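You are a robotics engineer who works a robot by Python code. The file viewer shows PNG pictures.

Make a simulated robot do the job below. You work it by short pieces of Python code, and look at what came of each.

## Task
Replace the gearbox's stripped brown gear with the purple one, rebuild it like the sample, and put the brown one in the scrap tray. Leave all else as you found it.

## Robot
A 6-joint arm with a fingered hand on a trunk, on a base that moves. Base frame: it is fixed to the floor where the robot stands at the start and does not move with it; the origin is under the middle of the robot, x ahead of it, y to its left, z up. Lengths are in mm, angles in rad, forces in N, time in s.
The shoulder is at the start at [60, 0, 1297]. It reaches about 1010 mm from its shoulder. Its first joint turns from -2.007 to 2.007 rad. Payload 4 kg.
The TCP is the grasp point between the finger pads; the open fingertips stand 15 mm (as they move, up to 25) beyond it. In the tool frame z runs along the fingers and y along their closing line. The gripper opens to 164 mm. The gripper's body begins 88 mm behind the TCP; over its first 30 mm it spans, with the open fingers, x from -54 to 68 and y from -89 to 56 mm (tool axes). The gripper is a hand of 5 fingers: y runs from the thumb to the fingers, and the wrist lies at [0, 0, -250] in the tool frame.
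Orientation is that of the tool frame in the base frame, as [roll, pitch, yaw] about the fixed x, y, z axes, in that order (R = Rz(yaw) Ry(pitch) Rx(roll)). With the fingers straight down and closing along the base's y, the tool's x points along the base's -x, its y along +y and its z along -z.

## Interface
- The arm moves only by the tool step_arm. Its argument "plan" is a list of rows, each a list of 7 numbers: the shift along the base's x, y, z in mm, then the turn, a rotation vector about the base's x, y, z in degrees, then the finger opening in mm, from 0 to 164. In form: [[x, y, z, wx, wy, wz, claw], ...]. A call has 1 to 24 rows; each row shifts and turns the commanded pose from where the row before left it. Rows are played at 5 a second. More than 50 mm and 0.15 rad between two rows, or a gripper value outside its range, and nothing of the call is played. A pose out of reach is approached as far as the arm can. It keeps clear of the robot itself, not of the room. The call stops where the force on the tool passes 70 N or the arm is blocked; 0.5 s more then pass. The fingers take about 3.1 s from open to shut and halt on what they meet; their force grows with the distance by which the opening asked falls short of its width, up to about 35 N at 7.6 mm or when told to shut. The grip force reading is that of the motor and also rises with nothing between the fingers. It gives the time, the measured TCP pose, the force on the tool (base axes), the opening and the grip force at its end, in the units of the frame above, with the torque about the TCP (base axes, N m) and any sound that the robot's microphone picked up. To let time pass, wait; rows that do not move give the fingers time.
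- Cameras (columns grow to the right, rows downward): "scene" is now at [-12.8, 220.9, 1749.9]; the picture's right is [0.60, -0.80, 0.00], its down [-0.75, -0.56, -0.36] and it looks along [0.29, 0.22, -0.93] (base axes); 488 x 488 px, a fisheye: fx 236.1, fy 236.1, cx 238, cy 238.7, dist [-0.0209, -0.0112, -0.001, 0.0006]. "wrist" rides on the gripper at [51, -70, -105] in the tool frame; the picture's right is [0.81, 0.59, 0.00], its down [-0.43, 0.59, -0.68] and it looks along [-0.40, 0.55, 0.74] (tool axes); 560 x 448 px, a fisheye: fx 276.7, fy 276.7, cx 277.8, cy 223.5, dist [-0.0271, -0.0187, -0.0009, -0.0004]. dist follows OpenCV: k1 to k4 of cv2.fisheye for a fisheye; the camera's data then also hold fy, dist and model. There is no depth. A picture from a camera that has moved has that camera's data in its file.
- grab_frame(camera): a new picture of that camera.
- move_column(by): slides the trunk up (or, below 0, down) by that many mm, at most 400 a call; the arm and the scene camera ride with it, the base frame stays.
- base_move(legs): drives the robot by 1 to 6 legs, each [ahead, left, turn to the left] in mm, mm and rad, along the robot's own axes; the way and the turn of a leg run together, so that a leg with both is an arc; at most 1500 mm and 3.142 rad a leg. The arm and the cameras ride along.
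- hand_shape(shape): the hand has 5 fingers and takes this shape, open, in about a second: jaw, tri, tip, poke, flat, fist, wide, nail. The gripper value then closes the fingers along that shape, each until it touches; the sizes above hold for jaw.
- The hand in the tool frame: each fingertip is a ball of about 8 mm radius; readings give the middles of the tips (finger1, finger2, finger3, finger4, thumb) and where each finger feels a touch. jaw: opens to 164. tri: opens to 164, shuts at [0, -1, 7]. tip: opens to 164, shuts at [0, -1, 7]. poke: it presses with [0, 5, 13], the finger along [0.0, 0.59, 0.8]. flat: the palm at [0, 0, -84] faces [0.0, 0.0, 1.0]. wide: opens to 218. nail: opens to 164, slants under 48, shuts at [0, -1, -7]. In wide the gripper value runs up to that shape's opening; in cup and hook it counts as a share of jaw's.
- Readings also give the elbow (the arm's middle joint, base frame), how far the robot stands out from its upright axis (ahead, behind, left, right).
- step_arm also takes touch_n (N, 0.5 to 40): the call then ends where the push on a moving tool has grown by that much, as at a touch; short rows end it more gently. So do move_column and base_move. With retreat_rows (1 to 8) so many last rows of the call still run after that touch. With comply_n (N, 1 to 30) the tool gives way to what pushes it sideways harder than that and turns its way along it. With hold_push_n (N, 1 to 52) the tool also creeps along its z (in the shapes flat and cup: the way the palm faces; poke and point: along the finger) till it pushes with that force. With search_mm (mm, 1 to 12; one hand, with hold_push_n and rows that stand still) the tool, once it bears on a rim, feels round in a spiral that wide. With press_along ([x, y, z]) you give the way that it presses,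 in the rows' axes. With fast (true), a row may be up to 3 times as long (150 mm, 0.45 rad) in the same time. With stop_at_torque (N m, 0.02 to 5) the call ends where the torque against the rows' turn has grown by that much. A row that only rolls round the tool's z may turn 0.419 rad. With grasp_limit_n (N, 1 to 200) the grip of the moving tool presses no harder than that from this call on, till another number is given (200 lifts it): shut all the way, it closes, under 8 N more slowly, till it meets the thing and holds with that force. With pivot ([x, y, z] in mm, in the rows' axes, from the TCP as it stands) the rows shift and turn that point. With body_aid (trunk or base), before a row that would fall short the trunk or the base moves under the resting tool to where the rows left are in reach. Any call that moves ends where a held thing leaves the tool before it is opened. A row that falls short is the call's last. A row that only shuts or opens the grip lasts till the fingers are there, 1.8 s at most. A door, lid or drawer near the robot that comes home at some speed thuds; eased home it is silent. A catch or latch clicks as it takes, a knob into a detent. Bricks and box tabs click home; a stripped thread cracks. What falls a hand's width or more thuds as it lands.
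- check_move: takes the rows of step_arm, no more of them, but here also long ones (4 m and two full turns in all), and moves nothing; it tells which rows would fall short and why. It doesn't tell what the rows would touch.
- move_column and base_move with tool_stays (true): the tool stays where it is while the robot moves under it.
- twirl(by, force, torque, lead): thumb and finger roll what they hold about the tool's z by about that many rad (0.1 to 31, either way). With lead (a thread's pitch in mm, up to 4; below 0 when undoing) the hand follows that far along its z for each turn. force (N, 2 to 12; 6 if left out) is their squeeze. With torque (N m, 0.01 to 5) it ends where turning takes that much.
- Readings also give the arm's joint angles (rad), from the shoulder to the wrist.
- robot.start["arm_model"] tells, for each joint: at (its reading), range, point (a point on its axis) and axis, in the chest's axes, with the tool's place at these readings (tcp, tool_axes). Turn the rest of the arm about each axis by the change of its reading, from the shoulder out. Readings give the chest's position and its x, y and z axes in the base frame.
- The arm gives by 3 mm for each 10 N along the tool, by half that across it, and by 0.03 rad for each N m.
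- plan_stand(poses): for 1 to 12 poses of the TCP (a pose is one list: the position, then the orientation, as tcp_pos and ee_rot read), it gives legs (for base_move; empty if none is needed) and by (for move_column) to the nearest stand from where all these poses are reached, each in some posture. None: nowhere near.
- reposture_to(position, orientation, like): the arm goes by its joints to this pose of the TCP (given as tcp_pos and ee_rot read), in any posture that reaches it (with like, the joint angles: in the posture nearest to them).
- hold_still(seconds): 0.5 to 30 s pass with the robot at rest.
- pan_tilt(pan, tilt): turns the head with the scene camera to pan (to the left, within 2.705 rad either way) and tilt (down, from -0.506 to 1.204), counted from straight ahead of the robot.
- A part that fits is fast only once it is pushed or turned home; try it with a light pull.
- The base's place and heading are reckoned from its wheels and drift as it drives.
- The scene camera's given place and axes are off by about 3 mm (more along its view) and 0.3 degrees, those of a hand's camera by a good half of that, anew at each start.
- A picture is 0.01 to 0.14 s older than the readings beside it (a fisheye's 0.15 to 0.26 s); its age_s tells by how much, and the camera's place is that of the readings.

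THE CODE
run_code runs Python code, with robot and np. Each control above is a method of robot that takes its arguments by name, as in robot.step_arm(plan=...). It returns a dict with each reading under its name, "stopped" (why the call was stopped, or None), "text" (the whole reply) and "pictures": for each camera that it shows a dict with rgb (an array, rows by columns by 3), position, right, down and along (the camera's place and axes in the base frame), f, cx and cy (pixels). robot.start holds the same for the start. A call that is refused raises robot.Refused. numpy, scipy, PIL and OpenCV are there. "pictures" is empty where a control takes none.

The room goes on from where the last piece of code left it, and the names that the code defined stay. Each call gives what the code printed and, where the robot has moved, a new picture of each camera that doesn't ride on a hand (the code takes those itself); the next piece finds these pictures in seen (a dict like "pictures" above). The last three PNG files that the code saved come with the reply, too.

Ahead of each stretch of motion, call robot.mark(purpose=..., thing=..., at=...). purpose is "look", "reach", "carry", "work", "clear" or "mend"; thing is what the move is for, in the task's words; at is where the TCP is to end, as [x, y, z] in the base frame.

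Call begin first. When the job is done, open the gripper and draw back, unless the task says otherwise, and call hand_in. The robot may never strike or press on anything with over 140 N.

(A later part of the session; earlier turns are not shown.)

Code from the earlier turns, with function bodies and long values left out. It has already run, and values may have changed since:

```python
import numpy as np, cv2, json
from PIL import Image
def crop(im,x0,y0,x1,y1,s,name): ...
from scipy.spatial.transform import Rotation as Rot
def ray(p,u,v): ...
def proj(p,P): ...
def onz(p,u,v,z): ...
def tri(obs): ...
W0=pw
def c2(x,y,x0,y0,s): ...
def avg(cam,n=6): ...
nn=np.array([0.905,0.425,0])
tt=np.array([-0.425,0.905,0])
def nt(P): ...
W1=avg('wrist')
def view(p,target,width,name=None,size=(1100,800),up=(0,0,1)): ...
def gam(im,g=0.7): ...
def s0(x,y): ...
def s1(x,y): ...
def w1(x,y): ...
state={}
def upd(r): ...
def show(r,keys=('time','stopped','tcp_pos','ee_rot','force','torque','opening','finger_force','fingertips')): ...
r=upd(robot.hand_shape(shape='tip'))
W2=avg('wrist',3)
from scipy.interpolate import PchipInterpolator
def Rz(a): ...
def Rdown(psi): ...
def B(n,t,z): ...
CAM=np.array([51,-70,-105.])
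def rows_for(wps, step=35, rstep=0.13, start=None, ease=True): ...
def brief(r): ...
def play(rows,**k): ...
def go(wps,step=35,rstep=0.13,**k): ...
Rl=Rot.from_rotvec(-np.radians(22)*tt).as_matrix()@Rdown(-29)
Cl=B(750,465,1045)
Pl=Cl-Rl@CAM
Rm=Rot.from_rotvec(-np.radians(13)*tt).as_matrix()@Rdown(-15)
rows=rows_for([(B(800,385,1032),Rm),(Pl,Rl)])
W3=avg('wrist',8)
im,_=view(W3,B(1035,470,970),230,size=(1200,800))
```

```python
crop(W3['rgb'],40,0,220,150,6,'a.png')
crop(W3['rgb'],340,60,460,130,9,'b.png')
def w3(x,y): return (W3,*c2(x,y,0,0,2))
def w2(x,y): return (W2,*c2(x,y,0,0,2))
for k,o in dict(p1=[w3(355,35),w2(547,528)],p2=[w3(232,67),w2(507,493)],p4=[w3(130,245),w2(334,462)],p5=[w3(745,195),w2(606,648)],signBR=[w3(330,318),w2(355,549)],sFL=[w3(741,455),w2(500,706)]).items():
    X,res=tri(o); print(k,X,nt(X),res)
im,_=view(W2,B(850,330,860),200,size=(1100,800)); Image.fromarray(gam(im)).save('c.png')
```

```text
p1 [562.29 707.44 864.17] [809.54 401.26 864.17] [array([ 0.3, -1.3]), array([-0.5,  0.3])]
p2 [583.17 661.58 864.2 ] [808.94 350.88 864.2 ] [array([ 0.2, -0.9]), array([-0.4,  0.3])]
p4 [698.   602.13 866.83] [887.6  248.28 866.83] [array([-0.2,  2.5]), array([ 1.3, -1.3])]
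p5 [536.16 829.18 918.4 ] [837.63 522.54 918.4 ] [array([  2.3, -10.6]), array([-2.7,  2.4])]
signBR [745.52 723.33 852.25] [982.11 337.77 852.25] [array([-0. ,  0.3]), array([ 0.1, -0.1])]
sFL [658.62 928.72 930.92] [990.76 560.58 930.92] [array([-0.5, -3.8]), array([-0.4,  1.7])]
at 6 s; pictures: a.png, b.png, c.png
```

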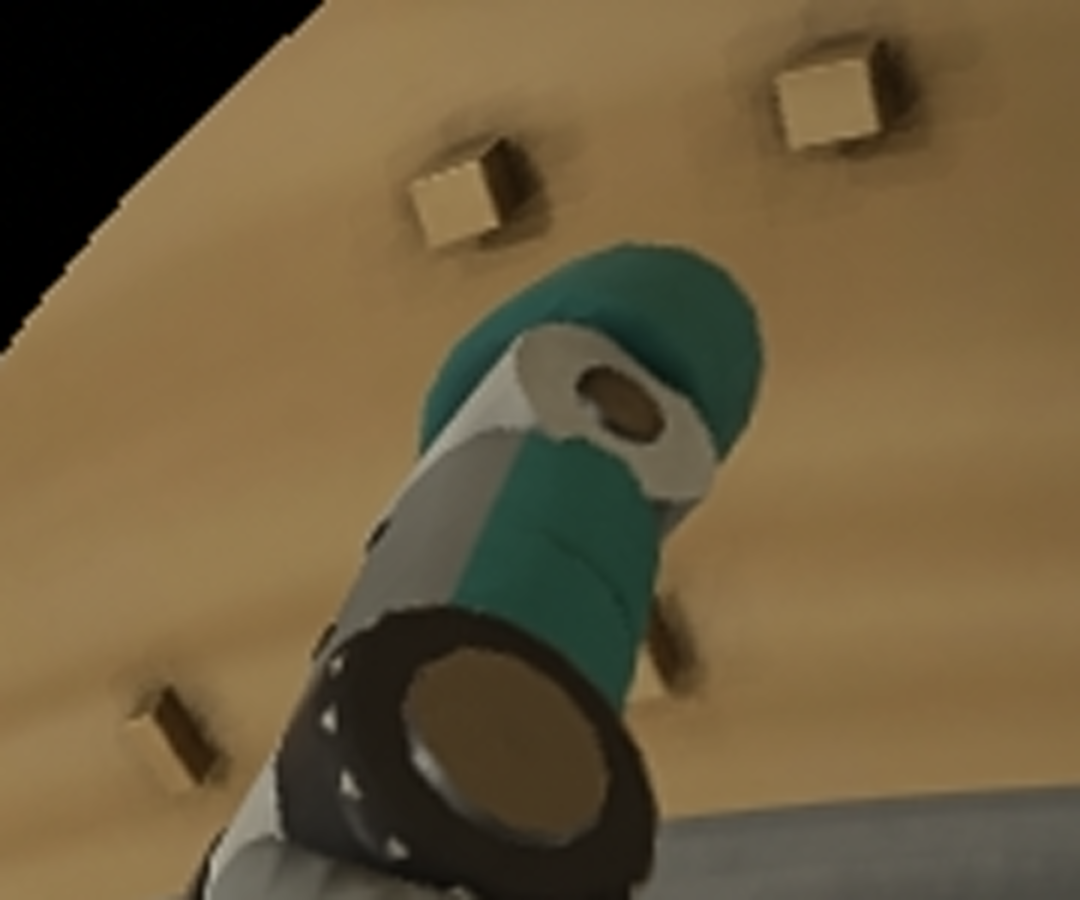

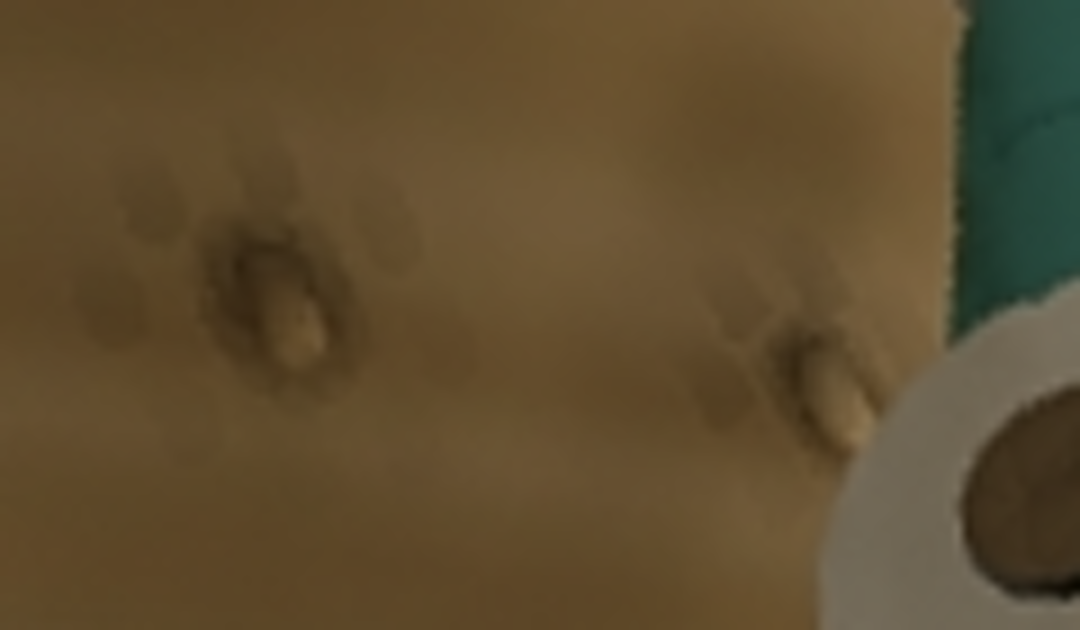

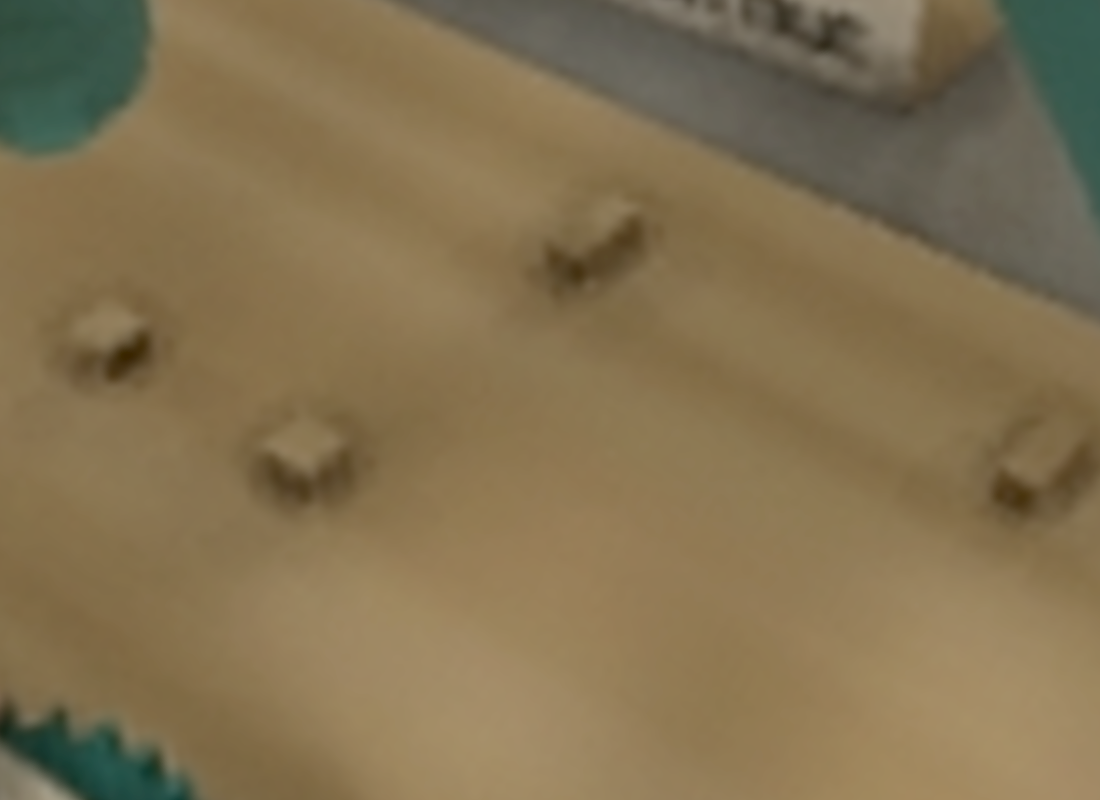

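```python
PSI=-64.8
R0=Rdown(PSI)
robot.mark(purpose="reach",thing="gearbox's pink knob",at=[round(x) for x in B(685,323,1010)])
Rm=Rot.from_rotvec(-np.radians(14)*tt).as_matrix()@Rdown(-40)
r=go([(B(825,425,1020),Rm),(B(685,323,1012),R0,130)])
r=upd(robot.hold_still(seconds=0.5)); brief(r)
W4=avg('wrist',6)
crop(W4['rgb'],0,0,560,448,2,'a.png')
im,_=view(W4,B(685,302,930),230,size=(1200,900)); Image.fromarray(gam(im)).save('b.png')
```

```text
time: 8.5 | tcp_pos: [483.3, 580.3, 1013.5] | ee_rot: [-3.139, 0.002, 2.014] | force: [0.2, 0.2, 0.8] | torque: [-0.01, 0.01, 0.0] | opening: 128.5 | finger_force: 0.0 | fingertips: [[113.3, -37.1, -10.8], [43.1, 58.4, 7.4], [-43.1, 57.9, 7.2], [-110.8, -36.4, -8.6], [-0.1, -72.5, 6.4]] | joints allow a turn about the tool's z of: [2.618, -3.316]
time: 9.0 | tcp_pos: [483.4, 580.4, 1013.4] | ee_rot: [-3.139, 0.002, 2.014] | force: [-0.6, -0.3, 0.0] | mean force: [0.11, 0.04, -0.06] | torque: [0.0, 0.01, 0.0] | opening: 130.1 | finger_force: 0.0 | fingertips: [[113.3, -37.1, -10.8], [43.5, 58.5, 6.5], [-43.2, 59.4, 7.1], [-113.3, -37.4, -10.5], [-0.1, -72.5, 6.4]]
at 9 s; pictures: scene, a.png, b.png
```

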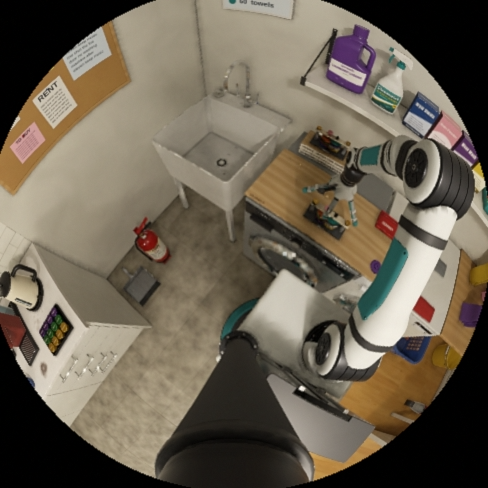

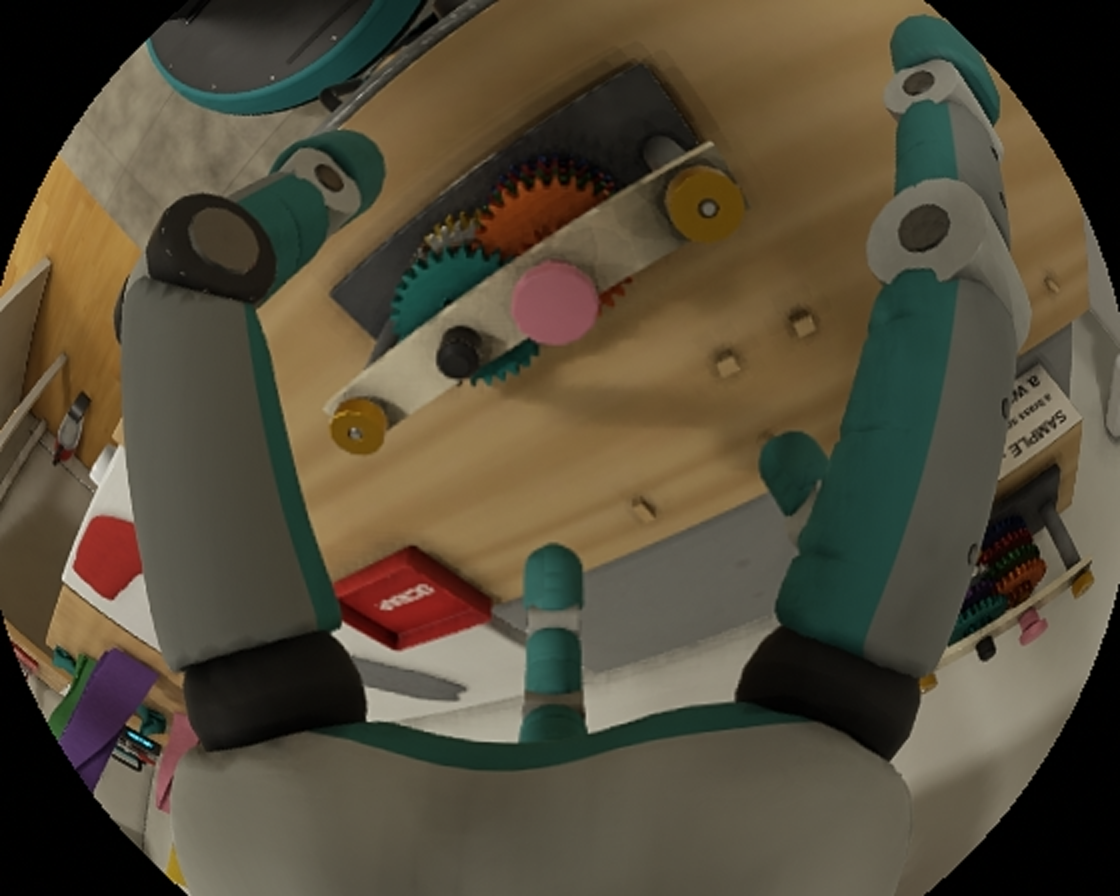

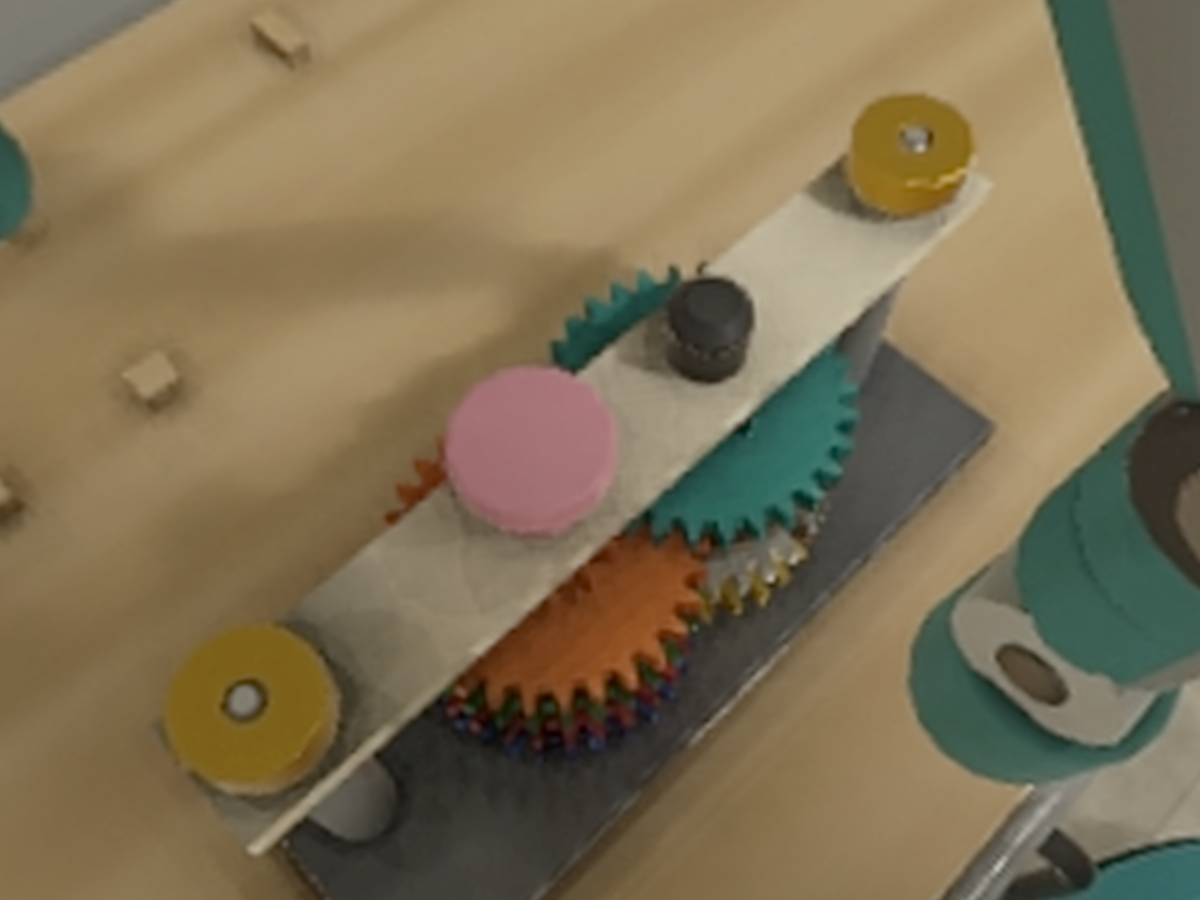

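```python
def cropg(p,x0,y0,x1,y1,s,name,g=0.75):
    c=cv2.resize(p['rgb'][y0:y1,x0:x1],None,fx=s,fy=s,interpolation=cv2.INTER_LANCZOS4)
    Image.fromarray(gam(c,g)).save(name)
cropg(W4,155,20,385,240,6,'a.png')
cropg(W2,225,95,380,290,7,'b.png')
```

```text
at 9 s; pictures: a.png, b.png
```

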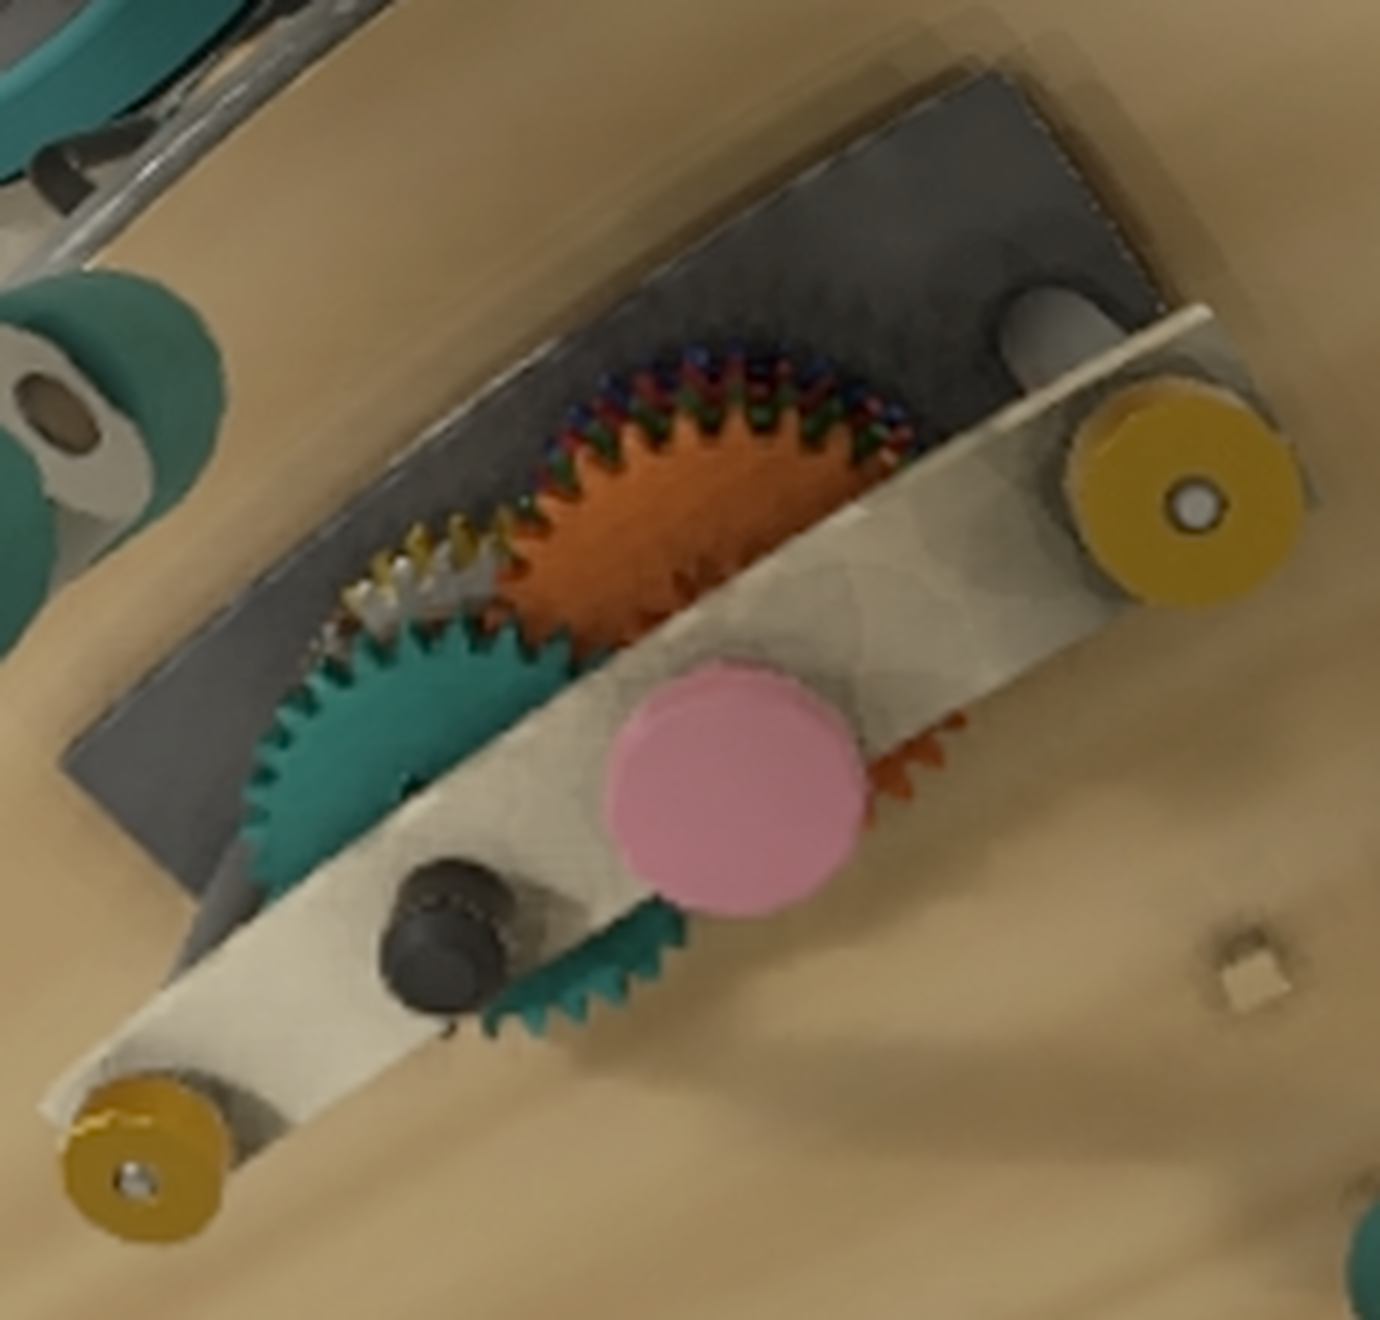

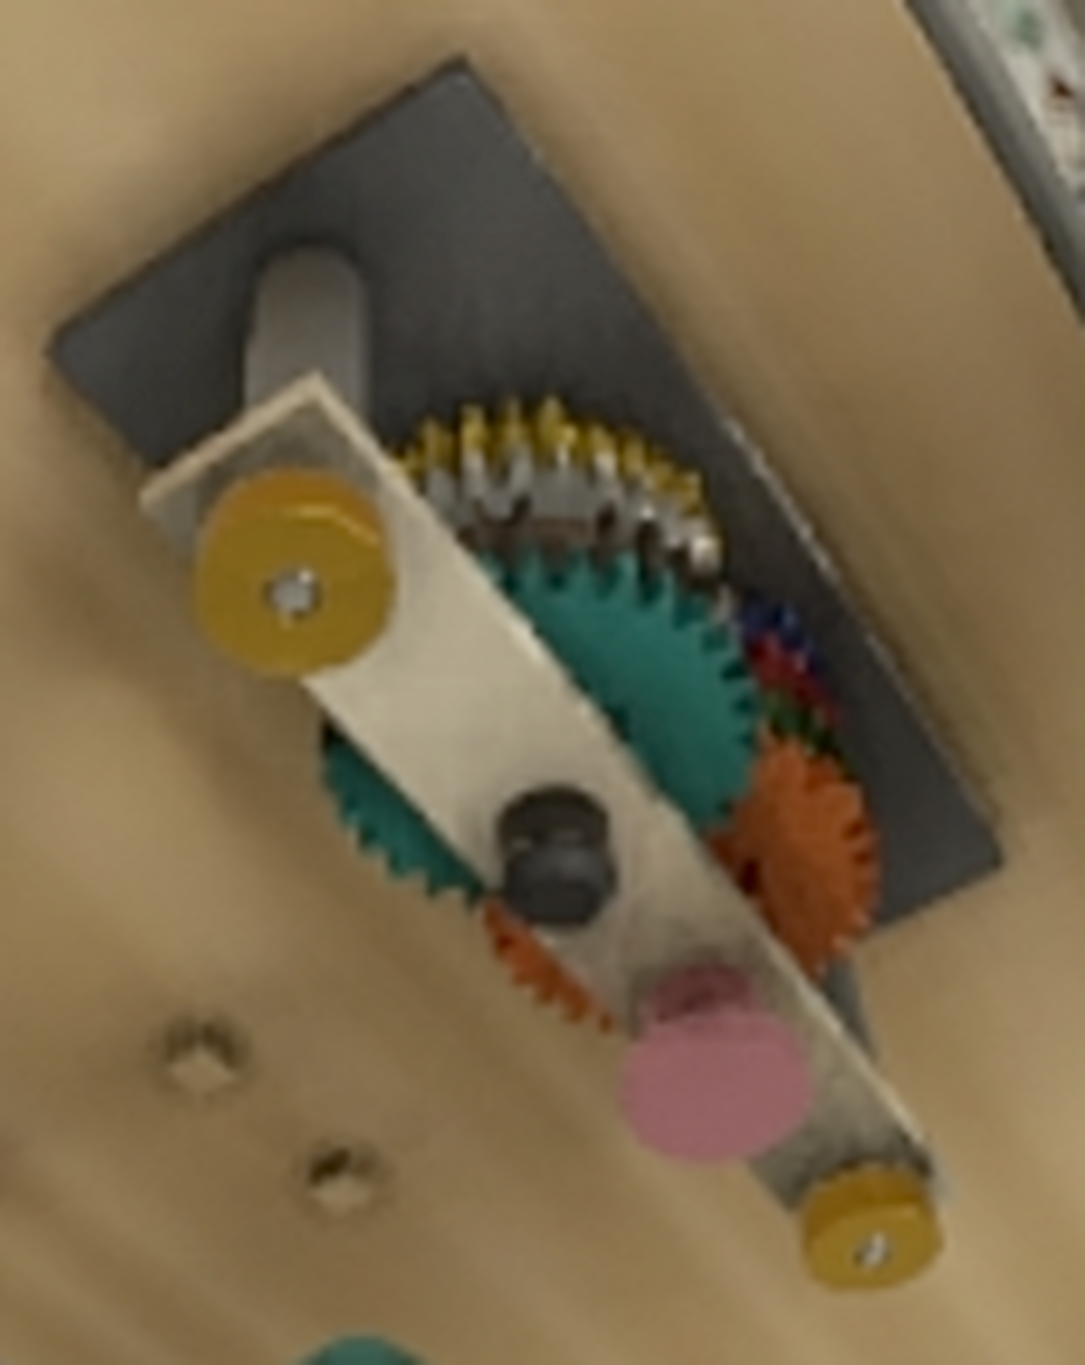

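```python
def a4(x,y): return (W4,*c2(x,y,155,20,6))
def a2(x,y): return (W2,*c2(x,y,225,95,7))
F=dict(studR=[a4(135,1181),a2(293,594)],studL=[a4(1196,506),a2(873,1251)],pink=[a4(737,797),a2(716,1097)],black=[a4(439,971),a2(558,887)],
 baseFR=[a4(62,765),a2(462,68)],baseFL=[a4(993,72),a2(1000,860)],brFR=[a4(44,1115),a2(313,397)],brFL=[a4(1212,320),a2(942,1190)],cube2=[a4(1257,982),a2(203,1068)])
for k,o in F.items():
    X,res=tri(o); print(k,X,nt(X),res)
print(W4['position'],W2['position'])
print(state['pos']+state['R']@CAM)
```

```text
studR [522.24 490.2  957.6 ] [680.96 221.68 957.6 ] [array([0.1, 0.2]), array([ 0.2, -0.2])]
studL [456.55 632.12 955.95] [681.83 378.04 955.95] [array([-0.2, -0.3]), array([-0.1,  0.1])]
pink [480.54 580.39 962.33] [681.56 321.03 962.33] [array([0.1, 0.2]), array([ 0.2, -0.1])]
black [498.5  541.27 957.26] [681.19 277.99 957.26] [array([-0.2, -0.3]), array([-0.2,  0.2])]
baseFR [494.14 458.91 872.72] [642.23 205.3  872.72] [array([-0., -0.]), array([-0.,  0.])]
baseFL [414.25 629.32 869.89] [642.36 393.48 869.89] [array([0.4, 0.6]), array([ 0.5, -0.2])]
brFR [517.08 472.61 944.5 ] [668.81 207.95 944.5 ] [array([-0.3, -0.3]), array([-0.4,  0.3])]
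brFL [440.76 639.86 939.26] [670.83 391.75 939.26] [array([0.3, 0.5]), array([ 0.3, -0.2])]
cube2 [581.54 659.5  868.11] [806.58 349.7  868.11] [array([-0.2, -0.4]), array([-0.2,  0.3])]
[ 400.1  596.  1117.7] [ 491.2  372.2 1143.2]
[ 398.45  596.76 1118.48]
at 9 s; pictures: none, as the robot has not moved
```

```python
nn=nn/np.linalg.norm(nn); tt=tt/np.linalg.norm(tt)
PSI=-65.0; R0=Rdown(PSI)
def tipsW(r=None):
    r=r or state['r']; R=Rot.from_euler('xyz',r['ee_rot']).as_matrix()
    return np.array([nt(np.array(r['tcp_pos'])+R@np.array(f)) for f in r['fingertips']])
def brief(r):
    skip=('joint angles','elbow','trunk travel','robot x','stands out','chest ','head pan','shape','joints allow')
    print(' | '.join(l for l in r['text'].split('\n') if not l.startswith(skip)))
    print('   nt',nt(np.array(r['tcp_pos'])),'dR',np.degrees(Rot.from_matrix(Rot.from_euler('xyz',r['ee_rot']).as_matrix()@R0.T).as_rotvec()))
def lin(target,R=None,op=None,n=None,step=10,tail=0):
    d=np.array(target,float)-state['pos']
    w=np.zeros(3) if R is None else np.degrees(Rot.from_matrix(R@state['R'].T).as_rotvec())
    n=n or max(1,int(np.ceil(np.linalg.norm(d)/step)))
    op=state['open'] if op is None else op
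    return [[*map(float,d/n),*map(float,w/n),float(op)] for i in range(n)]+[[0,0,0,0,0,0,float(op)]]*tail
tgt=B(681.6,321.0,967)
robot.mark(purpose="reach",thing="gearbox's pink knob",at=[round(x) for x in tgt])
r=play(lin(tgt,R0,44,n=9))
W5=avg('wrist',4)
print(tipsW()); print(state['R'].T@(W5['position']-state['pos']))
crop(W5['rgb'],0,0,560,448,2,'a.png')
```

```text
time: 11.3 | tcp_pos: [481.4, 580.7, 966.3] | ee_rot: [3.14, -0.004, 2.005] | force: [1.4, 0.4, -0.2] | torque: [0.01, -0.01, -0.02] | opening: 42.2 | finger_force: 0.0 | fingertips: [[111.1, -37.1, -8.8], [12.0, 17.6, 2.6], [-12.2, 16.8, 3.4], [-107.1, -35.2, -6.0], [0.1, -22.7, 2.5]] | touch: [-, [9.0, 10.5, 3.1], -, -, -]
   nt [682.58 320.99 966.3 ] dR [ 0.25  0.01 -0.12]
[[646.01 432.24 975.49]
 [700.25 332.92 963.78]
 [699.33 308.73 962.88]
 [646.86 214.04 971.82]
 [659.89 321.21 963.76]]
[  50.65  -69.9  -102.71]
at 11 s; pictures: scene, a.png
```

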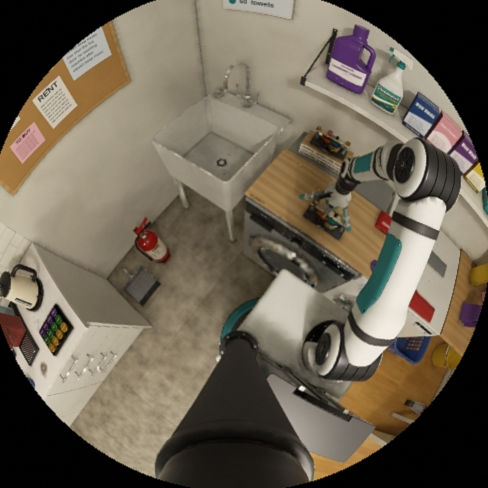

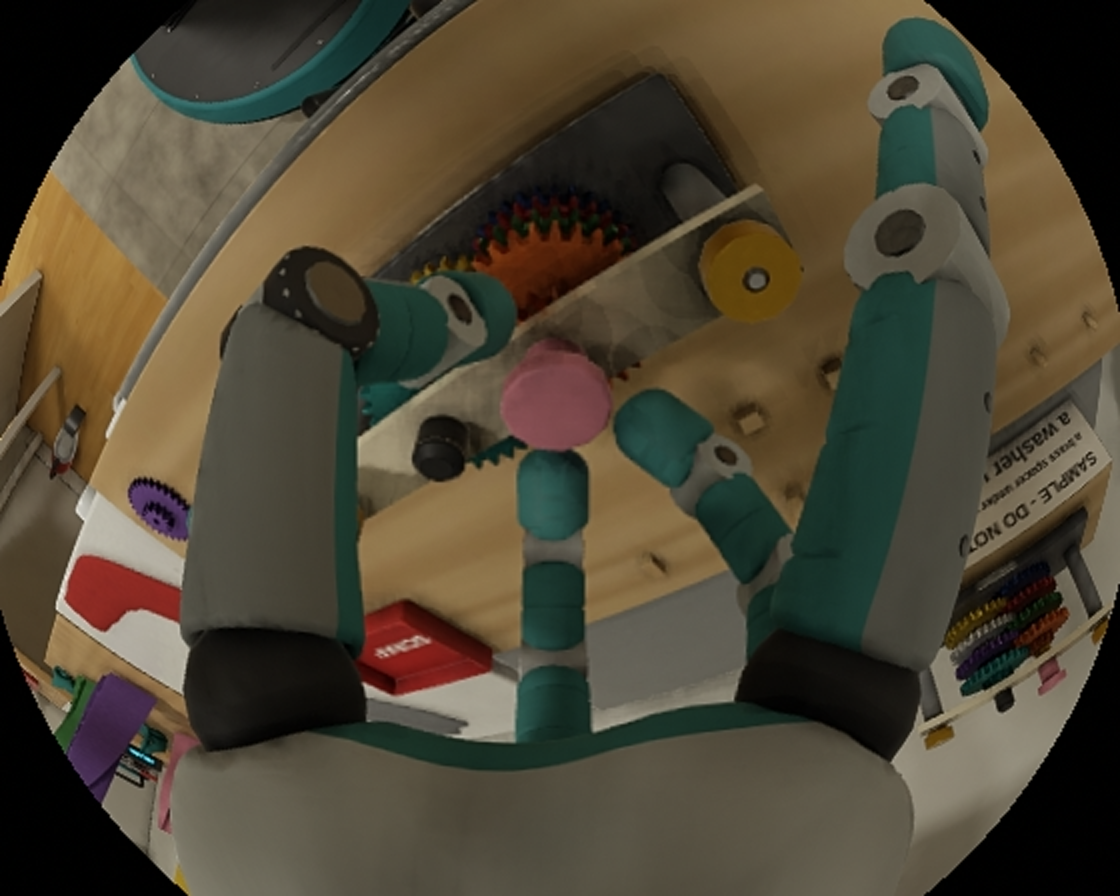

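```python
r=upd(robot.hold_still(seconds=0.5)); brief(r)
W5=avg('wrist',4)
print(tipsW()); print(state['R'].T@(W5['position']-state['pos']))
cropg(W5,180,90,420,300,5,'a.png')
print(robot.grab_frame(camera='wrist')['text'])
```

```text
time: 11.8 | tcp_pos: [481.3, 580.6, 966.4] | ee_rot: [3.14, -0.004, 2.005] | force: [-0.2, 0.2, 0.2] | mean force: [0.17, 0.15, 0.1] | torque: [-0.01, -0.02, 0.0] | opening: 43.9 | finger_force: 0.0 | fingertips: [[109.8, -36.2, -8.8], [17.6, 24.4, 7.4], [-18.5, 24.4, 5.6], [-110.0, -36.4, -7.5], [-0.3, -30.0, 6.5]]
   nt [682.45 320.95 966.4 ] dR [ 0.25  0.01 -0.12]
[[646.77 430.88 975.58]
 [706.95 338.46 959.11]
 [706.77 302.35 960.76]
 [645.51 211.1  973.4 ]
 [652.46 320.82 959.85]]
[  50.7   -69.77 -102.71]
taken
at 12 s; pictures: scene, a.png
```

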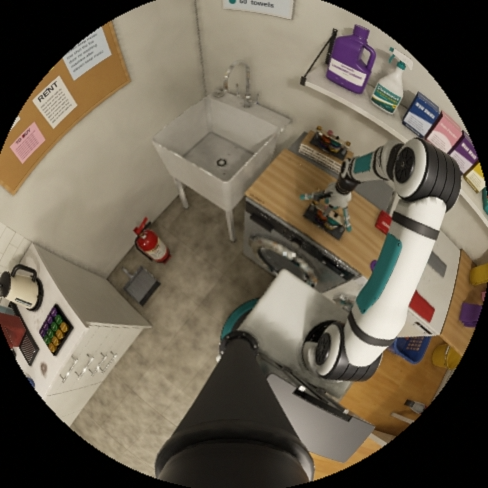

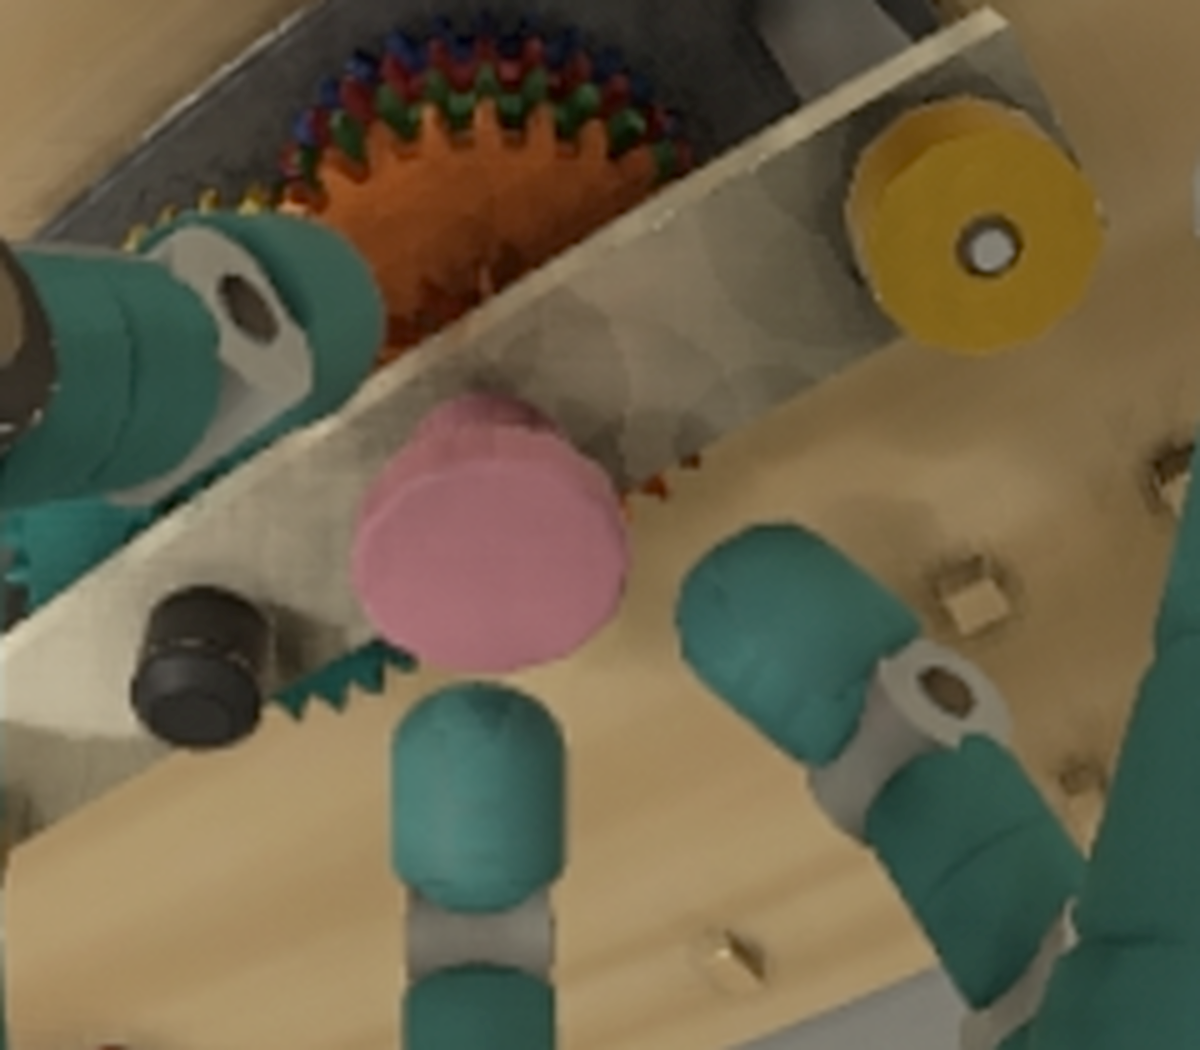

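```python
def camtool(p,pos,rpy):
    R=Rot.from_euler('xyz',rpy).as_matrix()
    return R.T@(p['position']-np.array(pos)), R.T@np.array([p['right'],p['down'],p['along']]).T
ref=None
for p_,pos,rpy in [(W0,[514.8,67.1,1038.1],[-3.139,-0.001,3.141]),(W1,[507.9,456.4,1039.2],[-3.138,0,-2.702]),(W2,[508.2,456.3,1038.3],[-3.139,0,-2.702]),(W3,[587.7,792.1,981.6],[2.826,0.219,2.604]),(W4,[483.4,580.4,1013.4],[-3.139,0.002,2.014]),(W5,[481.3,580.6,966.4],[3.14,-0.004,2.005])]:
    c,M=camtool(p_,pos,rpy)
    if ref is None: ref=M; print(np.round(M,4).tolist())
    print(c,np.degrees(Rot.from_matrix(M@ref.T).as_rotvec()),p_['position'])
def a5(x,y): return (W5,*c2(x,y,180,90,5))
F['studL'].append(a5(990,248)); F['pink'].append(a5(491,567)); F['black'].append(a5(196,711)); F['brFL'].append(a5(1003,27)); F['cube2'].append(a5(977,608))
for k,o in F.items():
    X,res=tri(o); print(k,nt(X),res)
print(state['r'].keys())
```

```text
[[0.8091, -0.4321, -0.3981], [0.5876, 0.5941, 0.5494], [-0.0009, -0.6786, 0.7347]]
[  50.46  -68.6  -104.87] [-0. -0.  0.] [ 464.4   -1.2 1143.2]
[  48.91  -68.43 -105.25] [ 0.04  0.19 -0.1 ] [ 492.6  374.  1144.7]
[  51.17  -69.14 -104.72] [ 0.07  0.21 -0.11] [ 491.2  372.2 1143.2]
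[  51.22  -69.4  -104.05] [0.14 0.06 0.02] [ 480.   741.9 1046. ]
[  49.61  -68.83 -104.22] [ 0.16  0.07 -0.04] [ 400.1  596.  1117.7]
[  50.7   -69.77 -102.71] [-0.02 -0.06  0.1 ] [ 396.7  596.8 1069.2]
studR [681.08 221.72 957.6 ] [array([0.1, 0.2]), array([ 0.2, -0.2])]
studL [682.1  378.57 955.62] [array([ 0.4, -0.6]), array([-0.1,  0.2]), array([-0.8,  0.4])]
pink [681.72 321.25 962.09] [array([ 0.4, -0. ]), array([ 0.2, -0.2]), array([-0.2,  0.4])]
black [681.58 278.41 956.7 ] [array([ 0.6, -0.7]), array([-0.2,  0.1]), array([-0.9,  0.5])]
baseFR [642.34 205.34 872.72] [array([-0., -0.]), array([-0.,  0.])]
baseFL [642.47 393.55 869.89] [array([0.4, 0.6]), array([ 0.5, -0.2])]
brFR [668.93 207.99 944.5 ] [array([-0.3, -0.3]), array([-0.4,  0.3])]
brFL [670.93 392.45 938.67] [array([ 0.9, -0.1]), array([ 0.4, -0.3]), array([-0.4,  1.1])]
cube2 [806.8  349.8  868.16] [array([-0.1, -0.3]), array([-0.2,  0.3]), array([-0.1, -0.1])]
dict_keys(['stopped', 'text', 'time', 'tcp_pos', 'ee_rot', 'force', 'mean force', 'torque', 'opening', 'finger_force', 'shape', 'fingertips', 'joint angles', 'elbow', 'trunk travel left (down, up)', 'robot x, y, heading', 'stands out', 'chest position', 'chest axes', 'head pan, tilt', 'pictures'])
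at 12 s; pictures: none, as the robot has not moved
```

```python
robot.mark(purpose="work",thing="gearbox's pink knob",at=[481,580,990])
d=B(681.8,321.1,966.0)-state['pos']
r=play([[*d,0,0,0,34],[0,0,0,0,0,0,0],[0,0,0,0,0,0,0],[0,0,0,0,0,0,0]],grasp_limit_n=20)
print(tipsW())
W6=avg('wrist',3)
cropg(W6,180,90,420,300,5,'a.png')
```

```text
time: 13.7 | tcp_pos: [480.5, 579.2, 964.7] | ee_rot: [3.14, -0.004, 2.005] | force: [2.0, -0.4, -0.1] | mean force: [1.24, 0.41, 0.26] | torque: [-0.02, -0.01, 0.0] | opening: 24.4 | finger_force: 13.6 | fingertips: [[101.0, -33.8, -1.2], [11.5, 16.7, 7.5], [-11.1, 14.6, 6.2], [-100.0, -31.7, -1.6], [0.2, -18.5, 5.9]] | touch: [-, [8.7, 10.7, 6.1], [-6.7, 11.0, 6.3], -, [1.2, -14.1, 6.2]]
   nt [681.13 320.02 964.7 ] dR [ 0.25  0.01 -0.12]
[[647.82 421.18 966.25]
 [697.9  331.47 957.27]
 [695.69 308.87 958.48]
 [648.95 220.17 965.85]
 [662.64 320.33 958.77]]
at 14 s; pictures: scene, a.png
```

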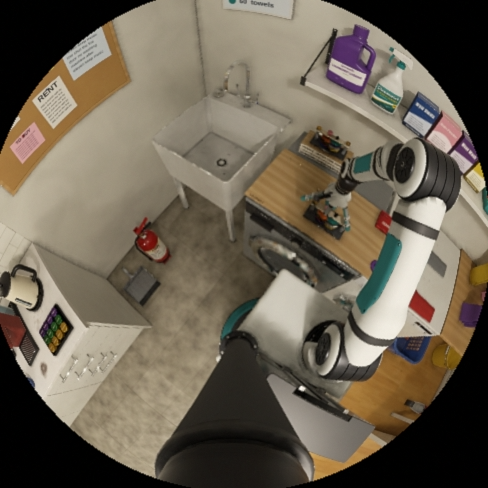

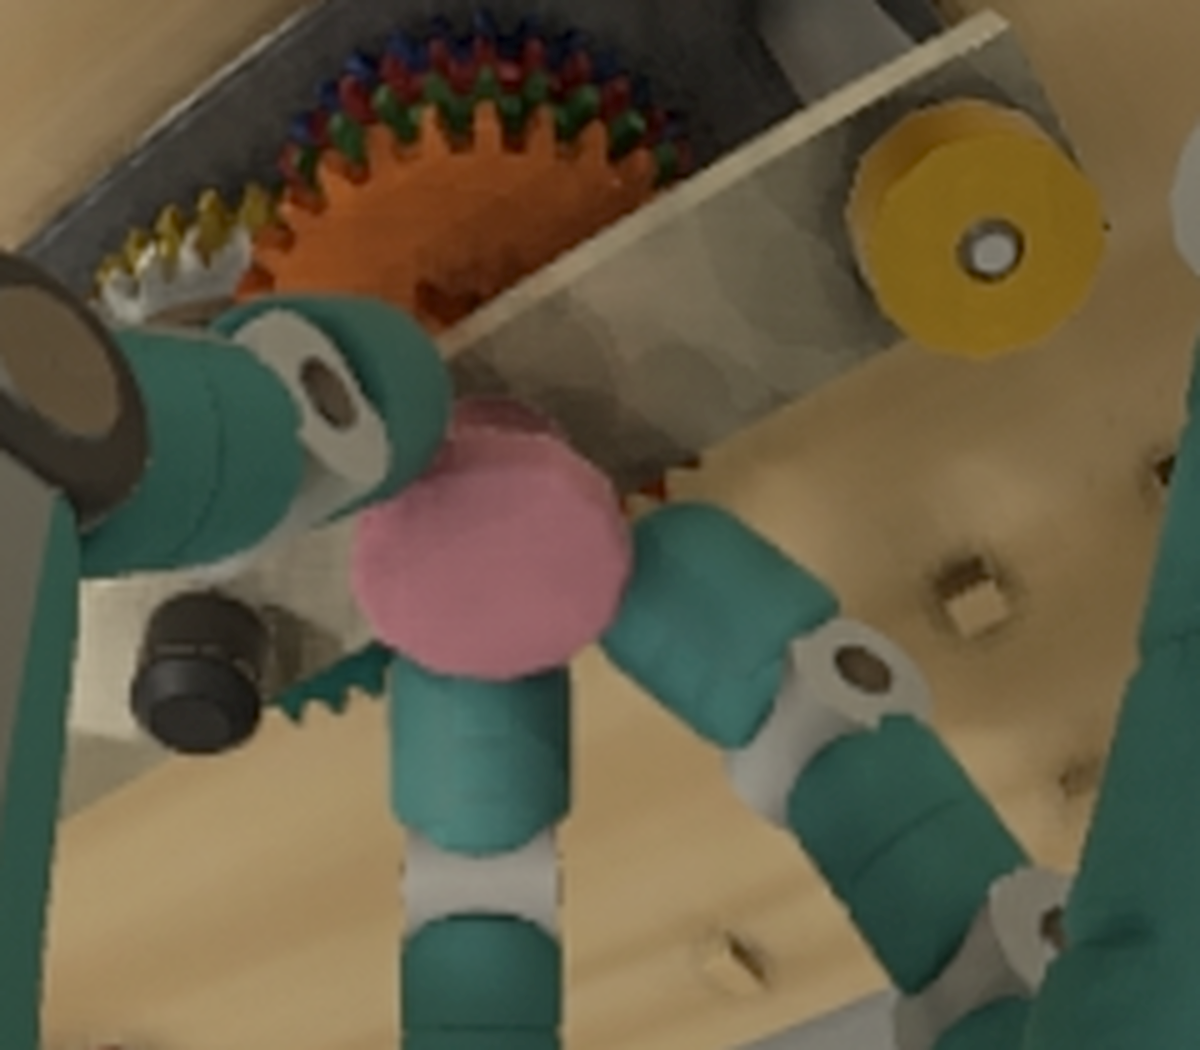

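```python
r=play([[0,0,2,0,0,0,0]]*4+[[0,0,4,0,0,0,0]]*5,touch_n=20)
print(r['stopped'])
W7=avg('wrist',3)
cropg(W7,180,90,420,300,5,'a.png')
```

```text
time: 16.1 | tcp_pos: [479.8, 580.0, 993.1] | ee_rot: [3.14, -0.004, 2.005] | force: [0.2, -0.7, 0.6] | torque: [0.01, 0.01, -0.01] | opening: 24.2 | finger_force: 13.9 | fingertips: [[100.0, -32.8, 0.1], [12.0, 15.5, 7.1], [-9.9, 14.9, 6.1], [-89.1, -29.5, 6.0], [0.2, -18.5, 5.9]] | touch: [-, [9.8, 10.1, 5.6], [-6.3, 11.3, 5.2], -, [0.7, -14.2, 6.0]] | heard: pop
   nt [680.84 321.04 993.1 ] dR [ 0.25  0.01 -0.12]
None
at 16 s; pictures: scene, a.png
```

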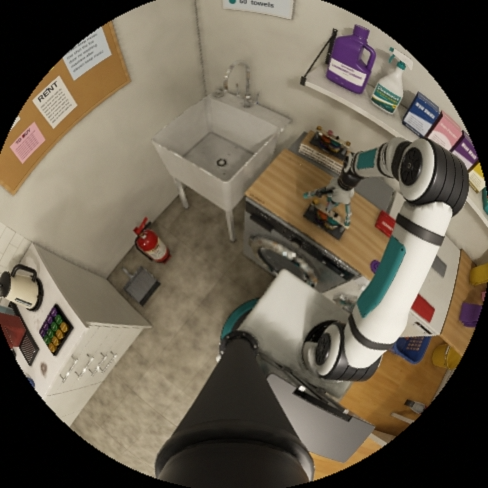

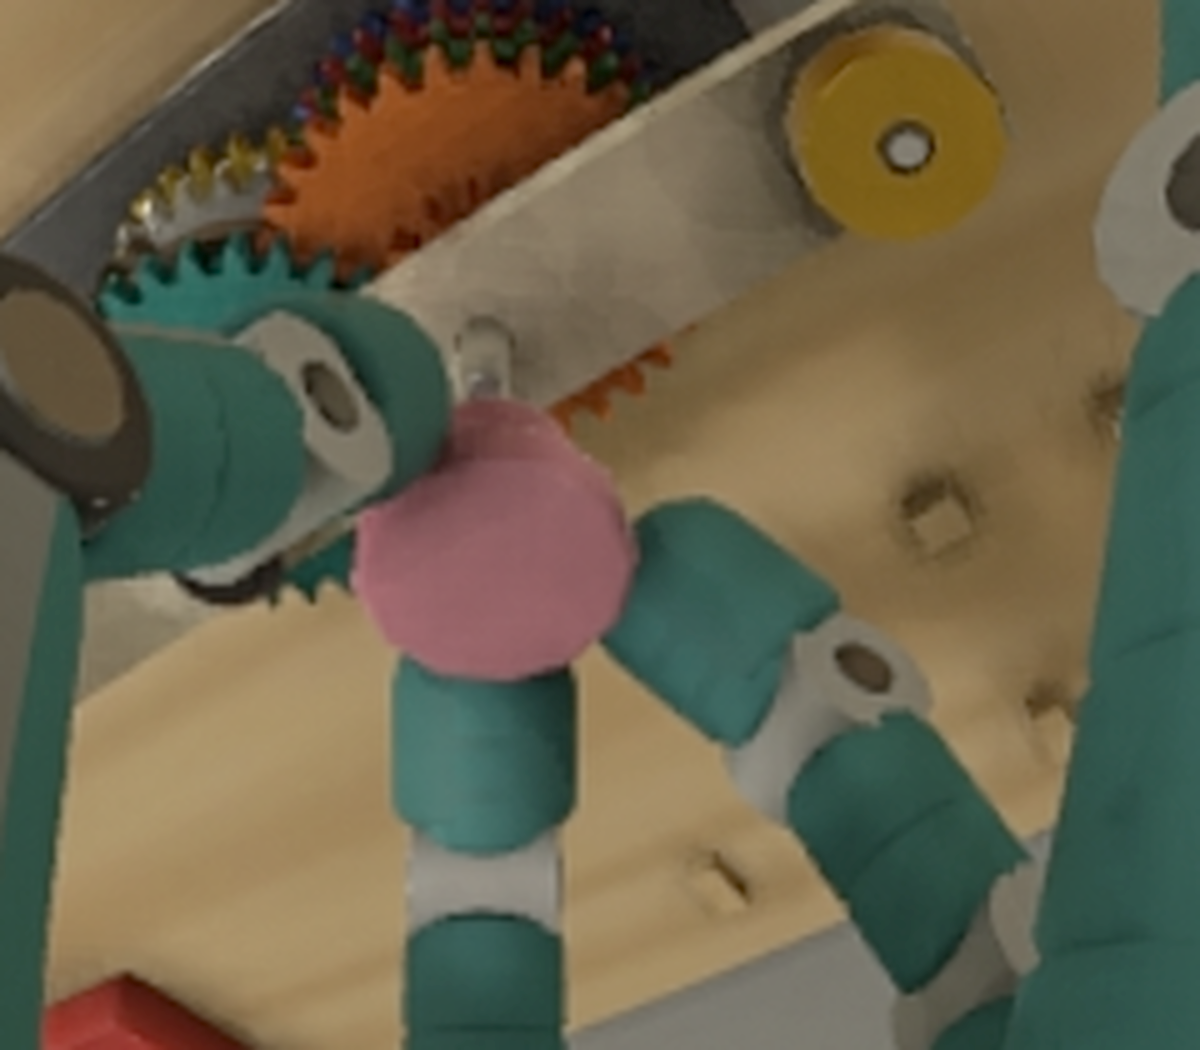

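```python
PICS={}
def snap(name,n=4):
    p=avg('wrist',n); p['tcp']=state['pos'].copy(); p['R']=state['R'].copy(); p['r']={k:v for k,v in state['r'].items() if k!='pictures'}; PICS[name]=p; return p
PICS.update(W2=W2,W4=W4,W5=W5,W6=W6,W7=W7)
robot.mark(purpose="carry",thing="gearbox's pink knob",at=[round(x) for x in B(790,470,882)])
r=go([(B(765,435,985),R0),(B(788,467,935),R0),(B(790,470,894),R0)],step=30)
p=snap('knob_above')
print(tipsW())
crop(p['rgb'],0,0,560,448,2,'a.png')
```

```text
time: 18.4 | tcp_pos: [517.1, 759.8, 891.5] | ee_rot: [-3.141, 0.002, 2.007] | force: [1.0, 0.0, -0.3] | torque: [0.01, -0.02, 0.03] | opening: 24.3 | finger_force: 14.3 | fingertips: [[100.0, -32.8, 0.1], [12.3, 16.5, 6.2], [-9.9, 14.9, 6.1], [-89.1, -29.5, 6.0], [0.2, -18.5, 5.9]] | touch: [-, [9.8, 11.0, 4.0], [-6.4, 11.2, 5.2], -, [1.4, -14.0, 5.1]]
   nt [791.03 467.93 891.5 ] dR [-0.12 -0.02 -0.01]
[[758.51 568.03 891.22]
 [807.56 480.17 885.27]
 [805.9  457.98 885.41]
 [761.27 378.91 885.7 ]
 [772.53 468.17 885.61]]
at 18 s; pictures: scene, a.png
```

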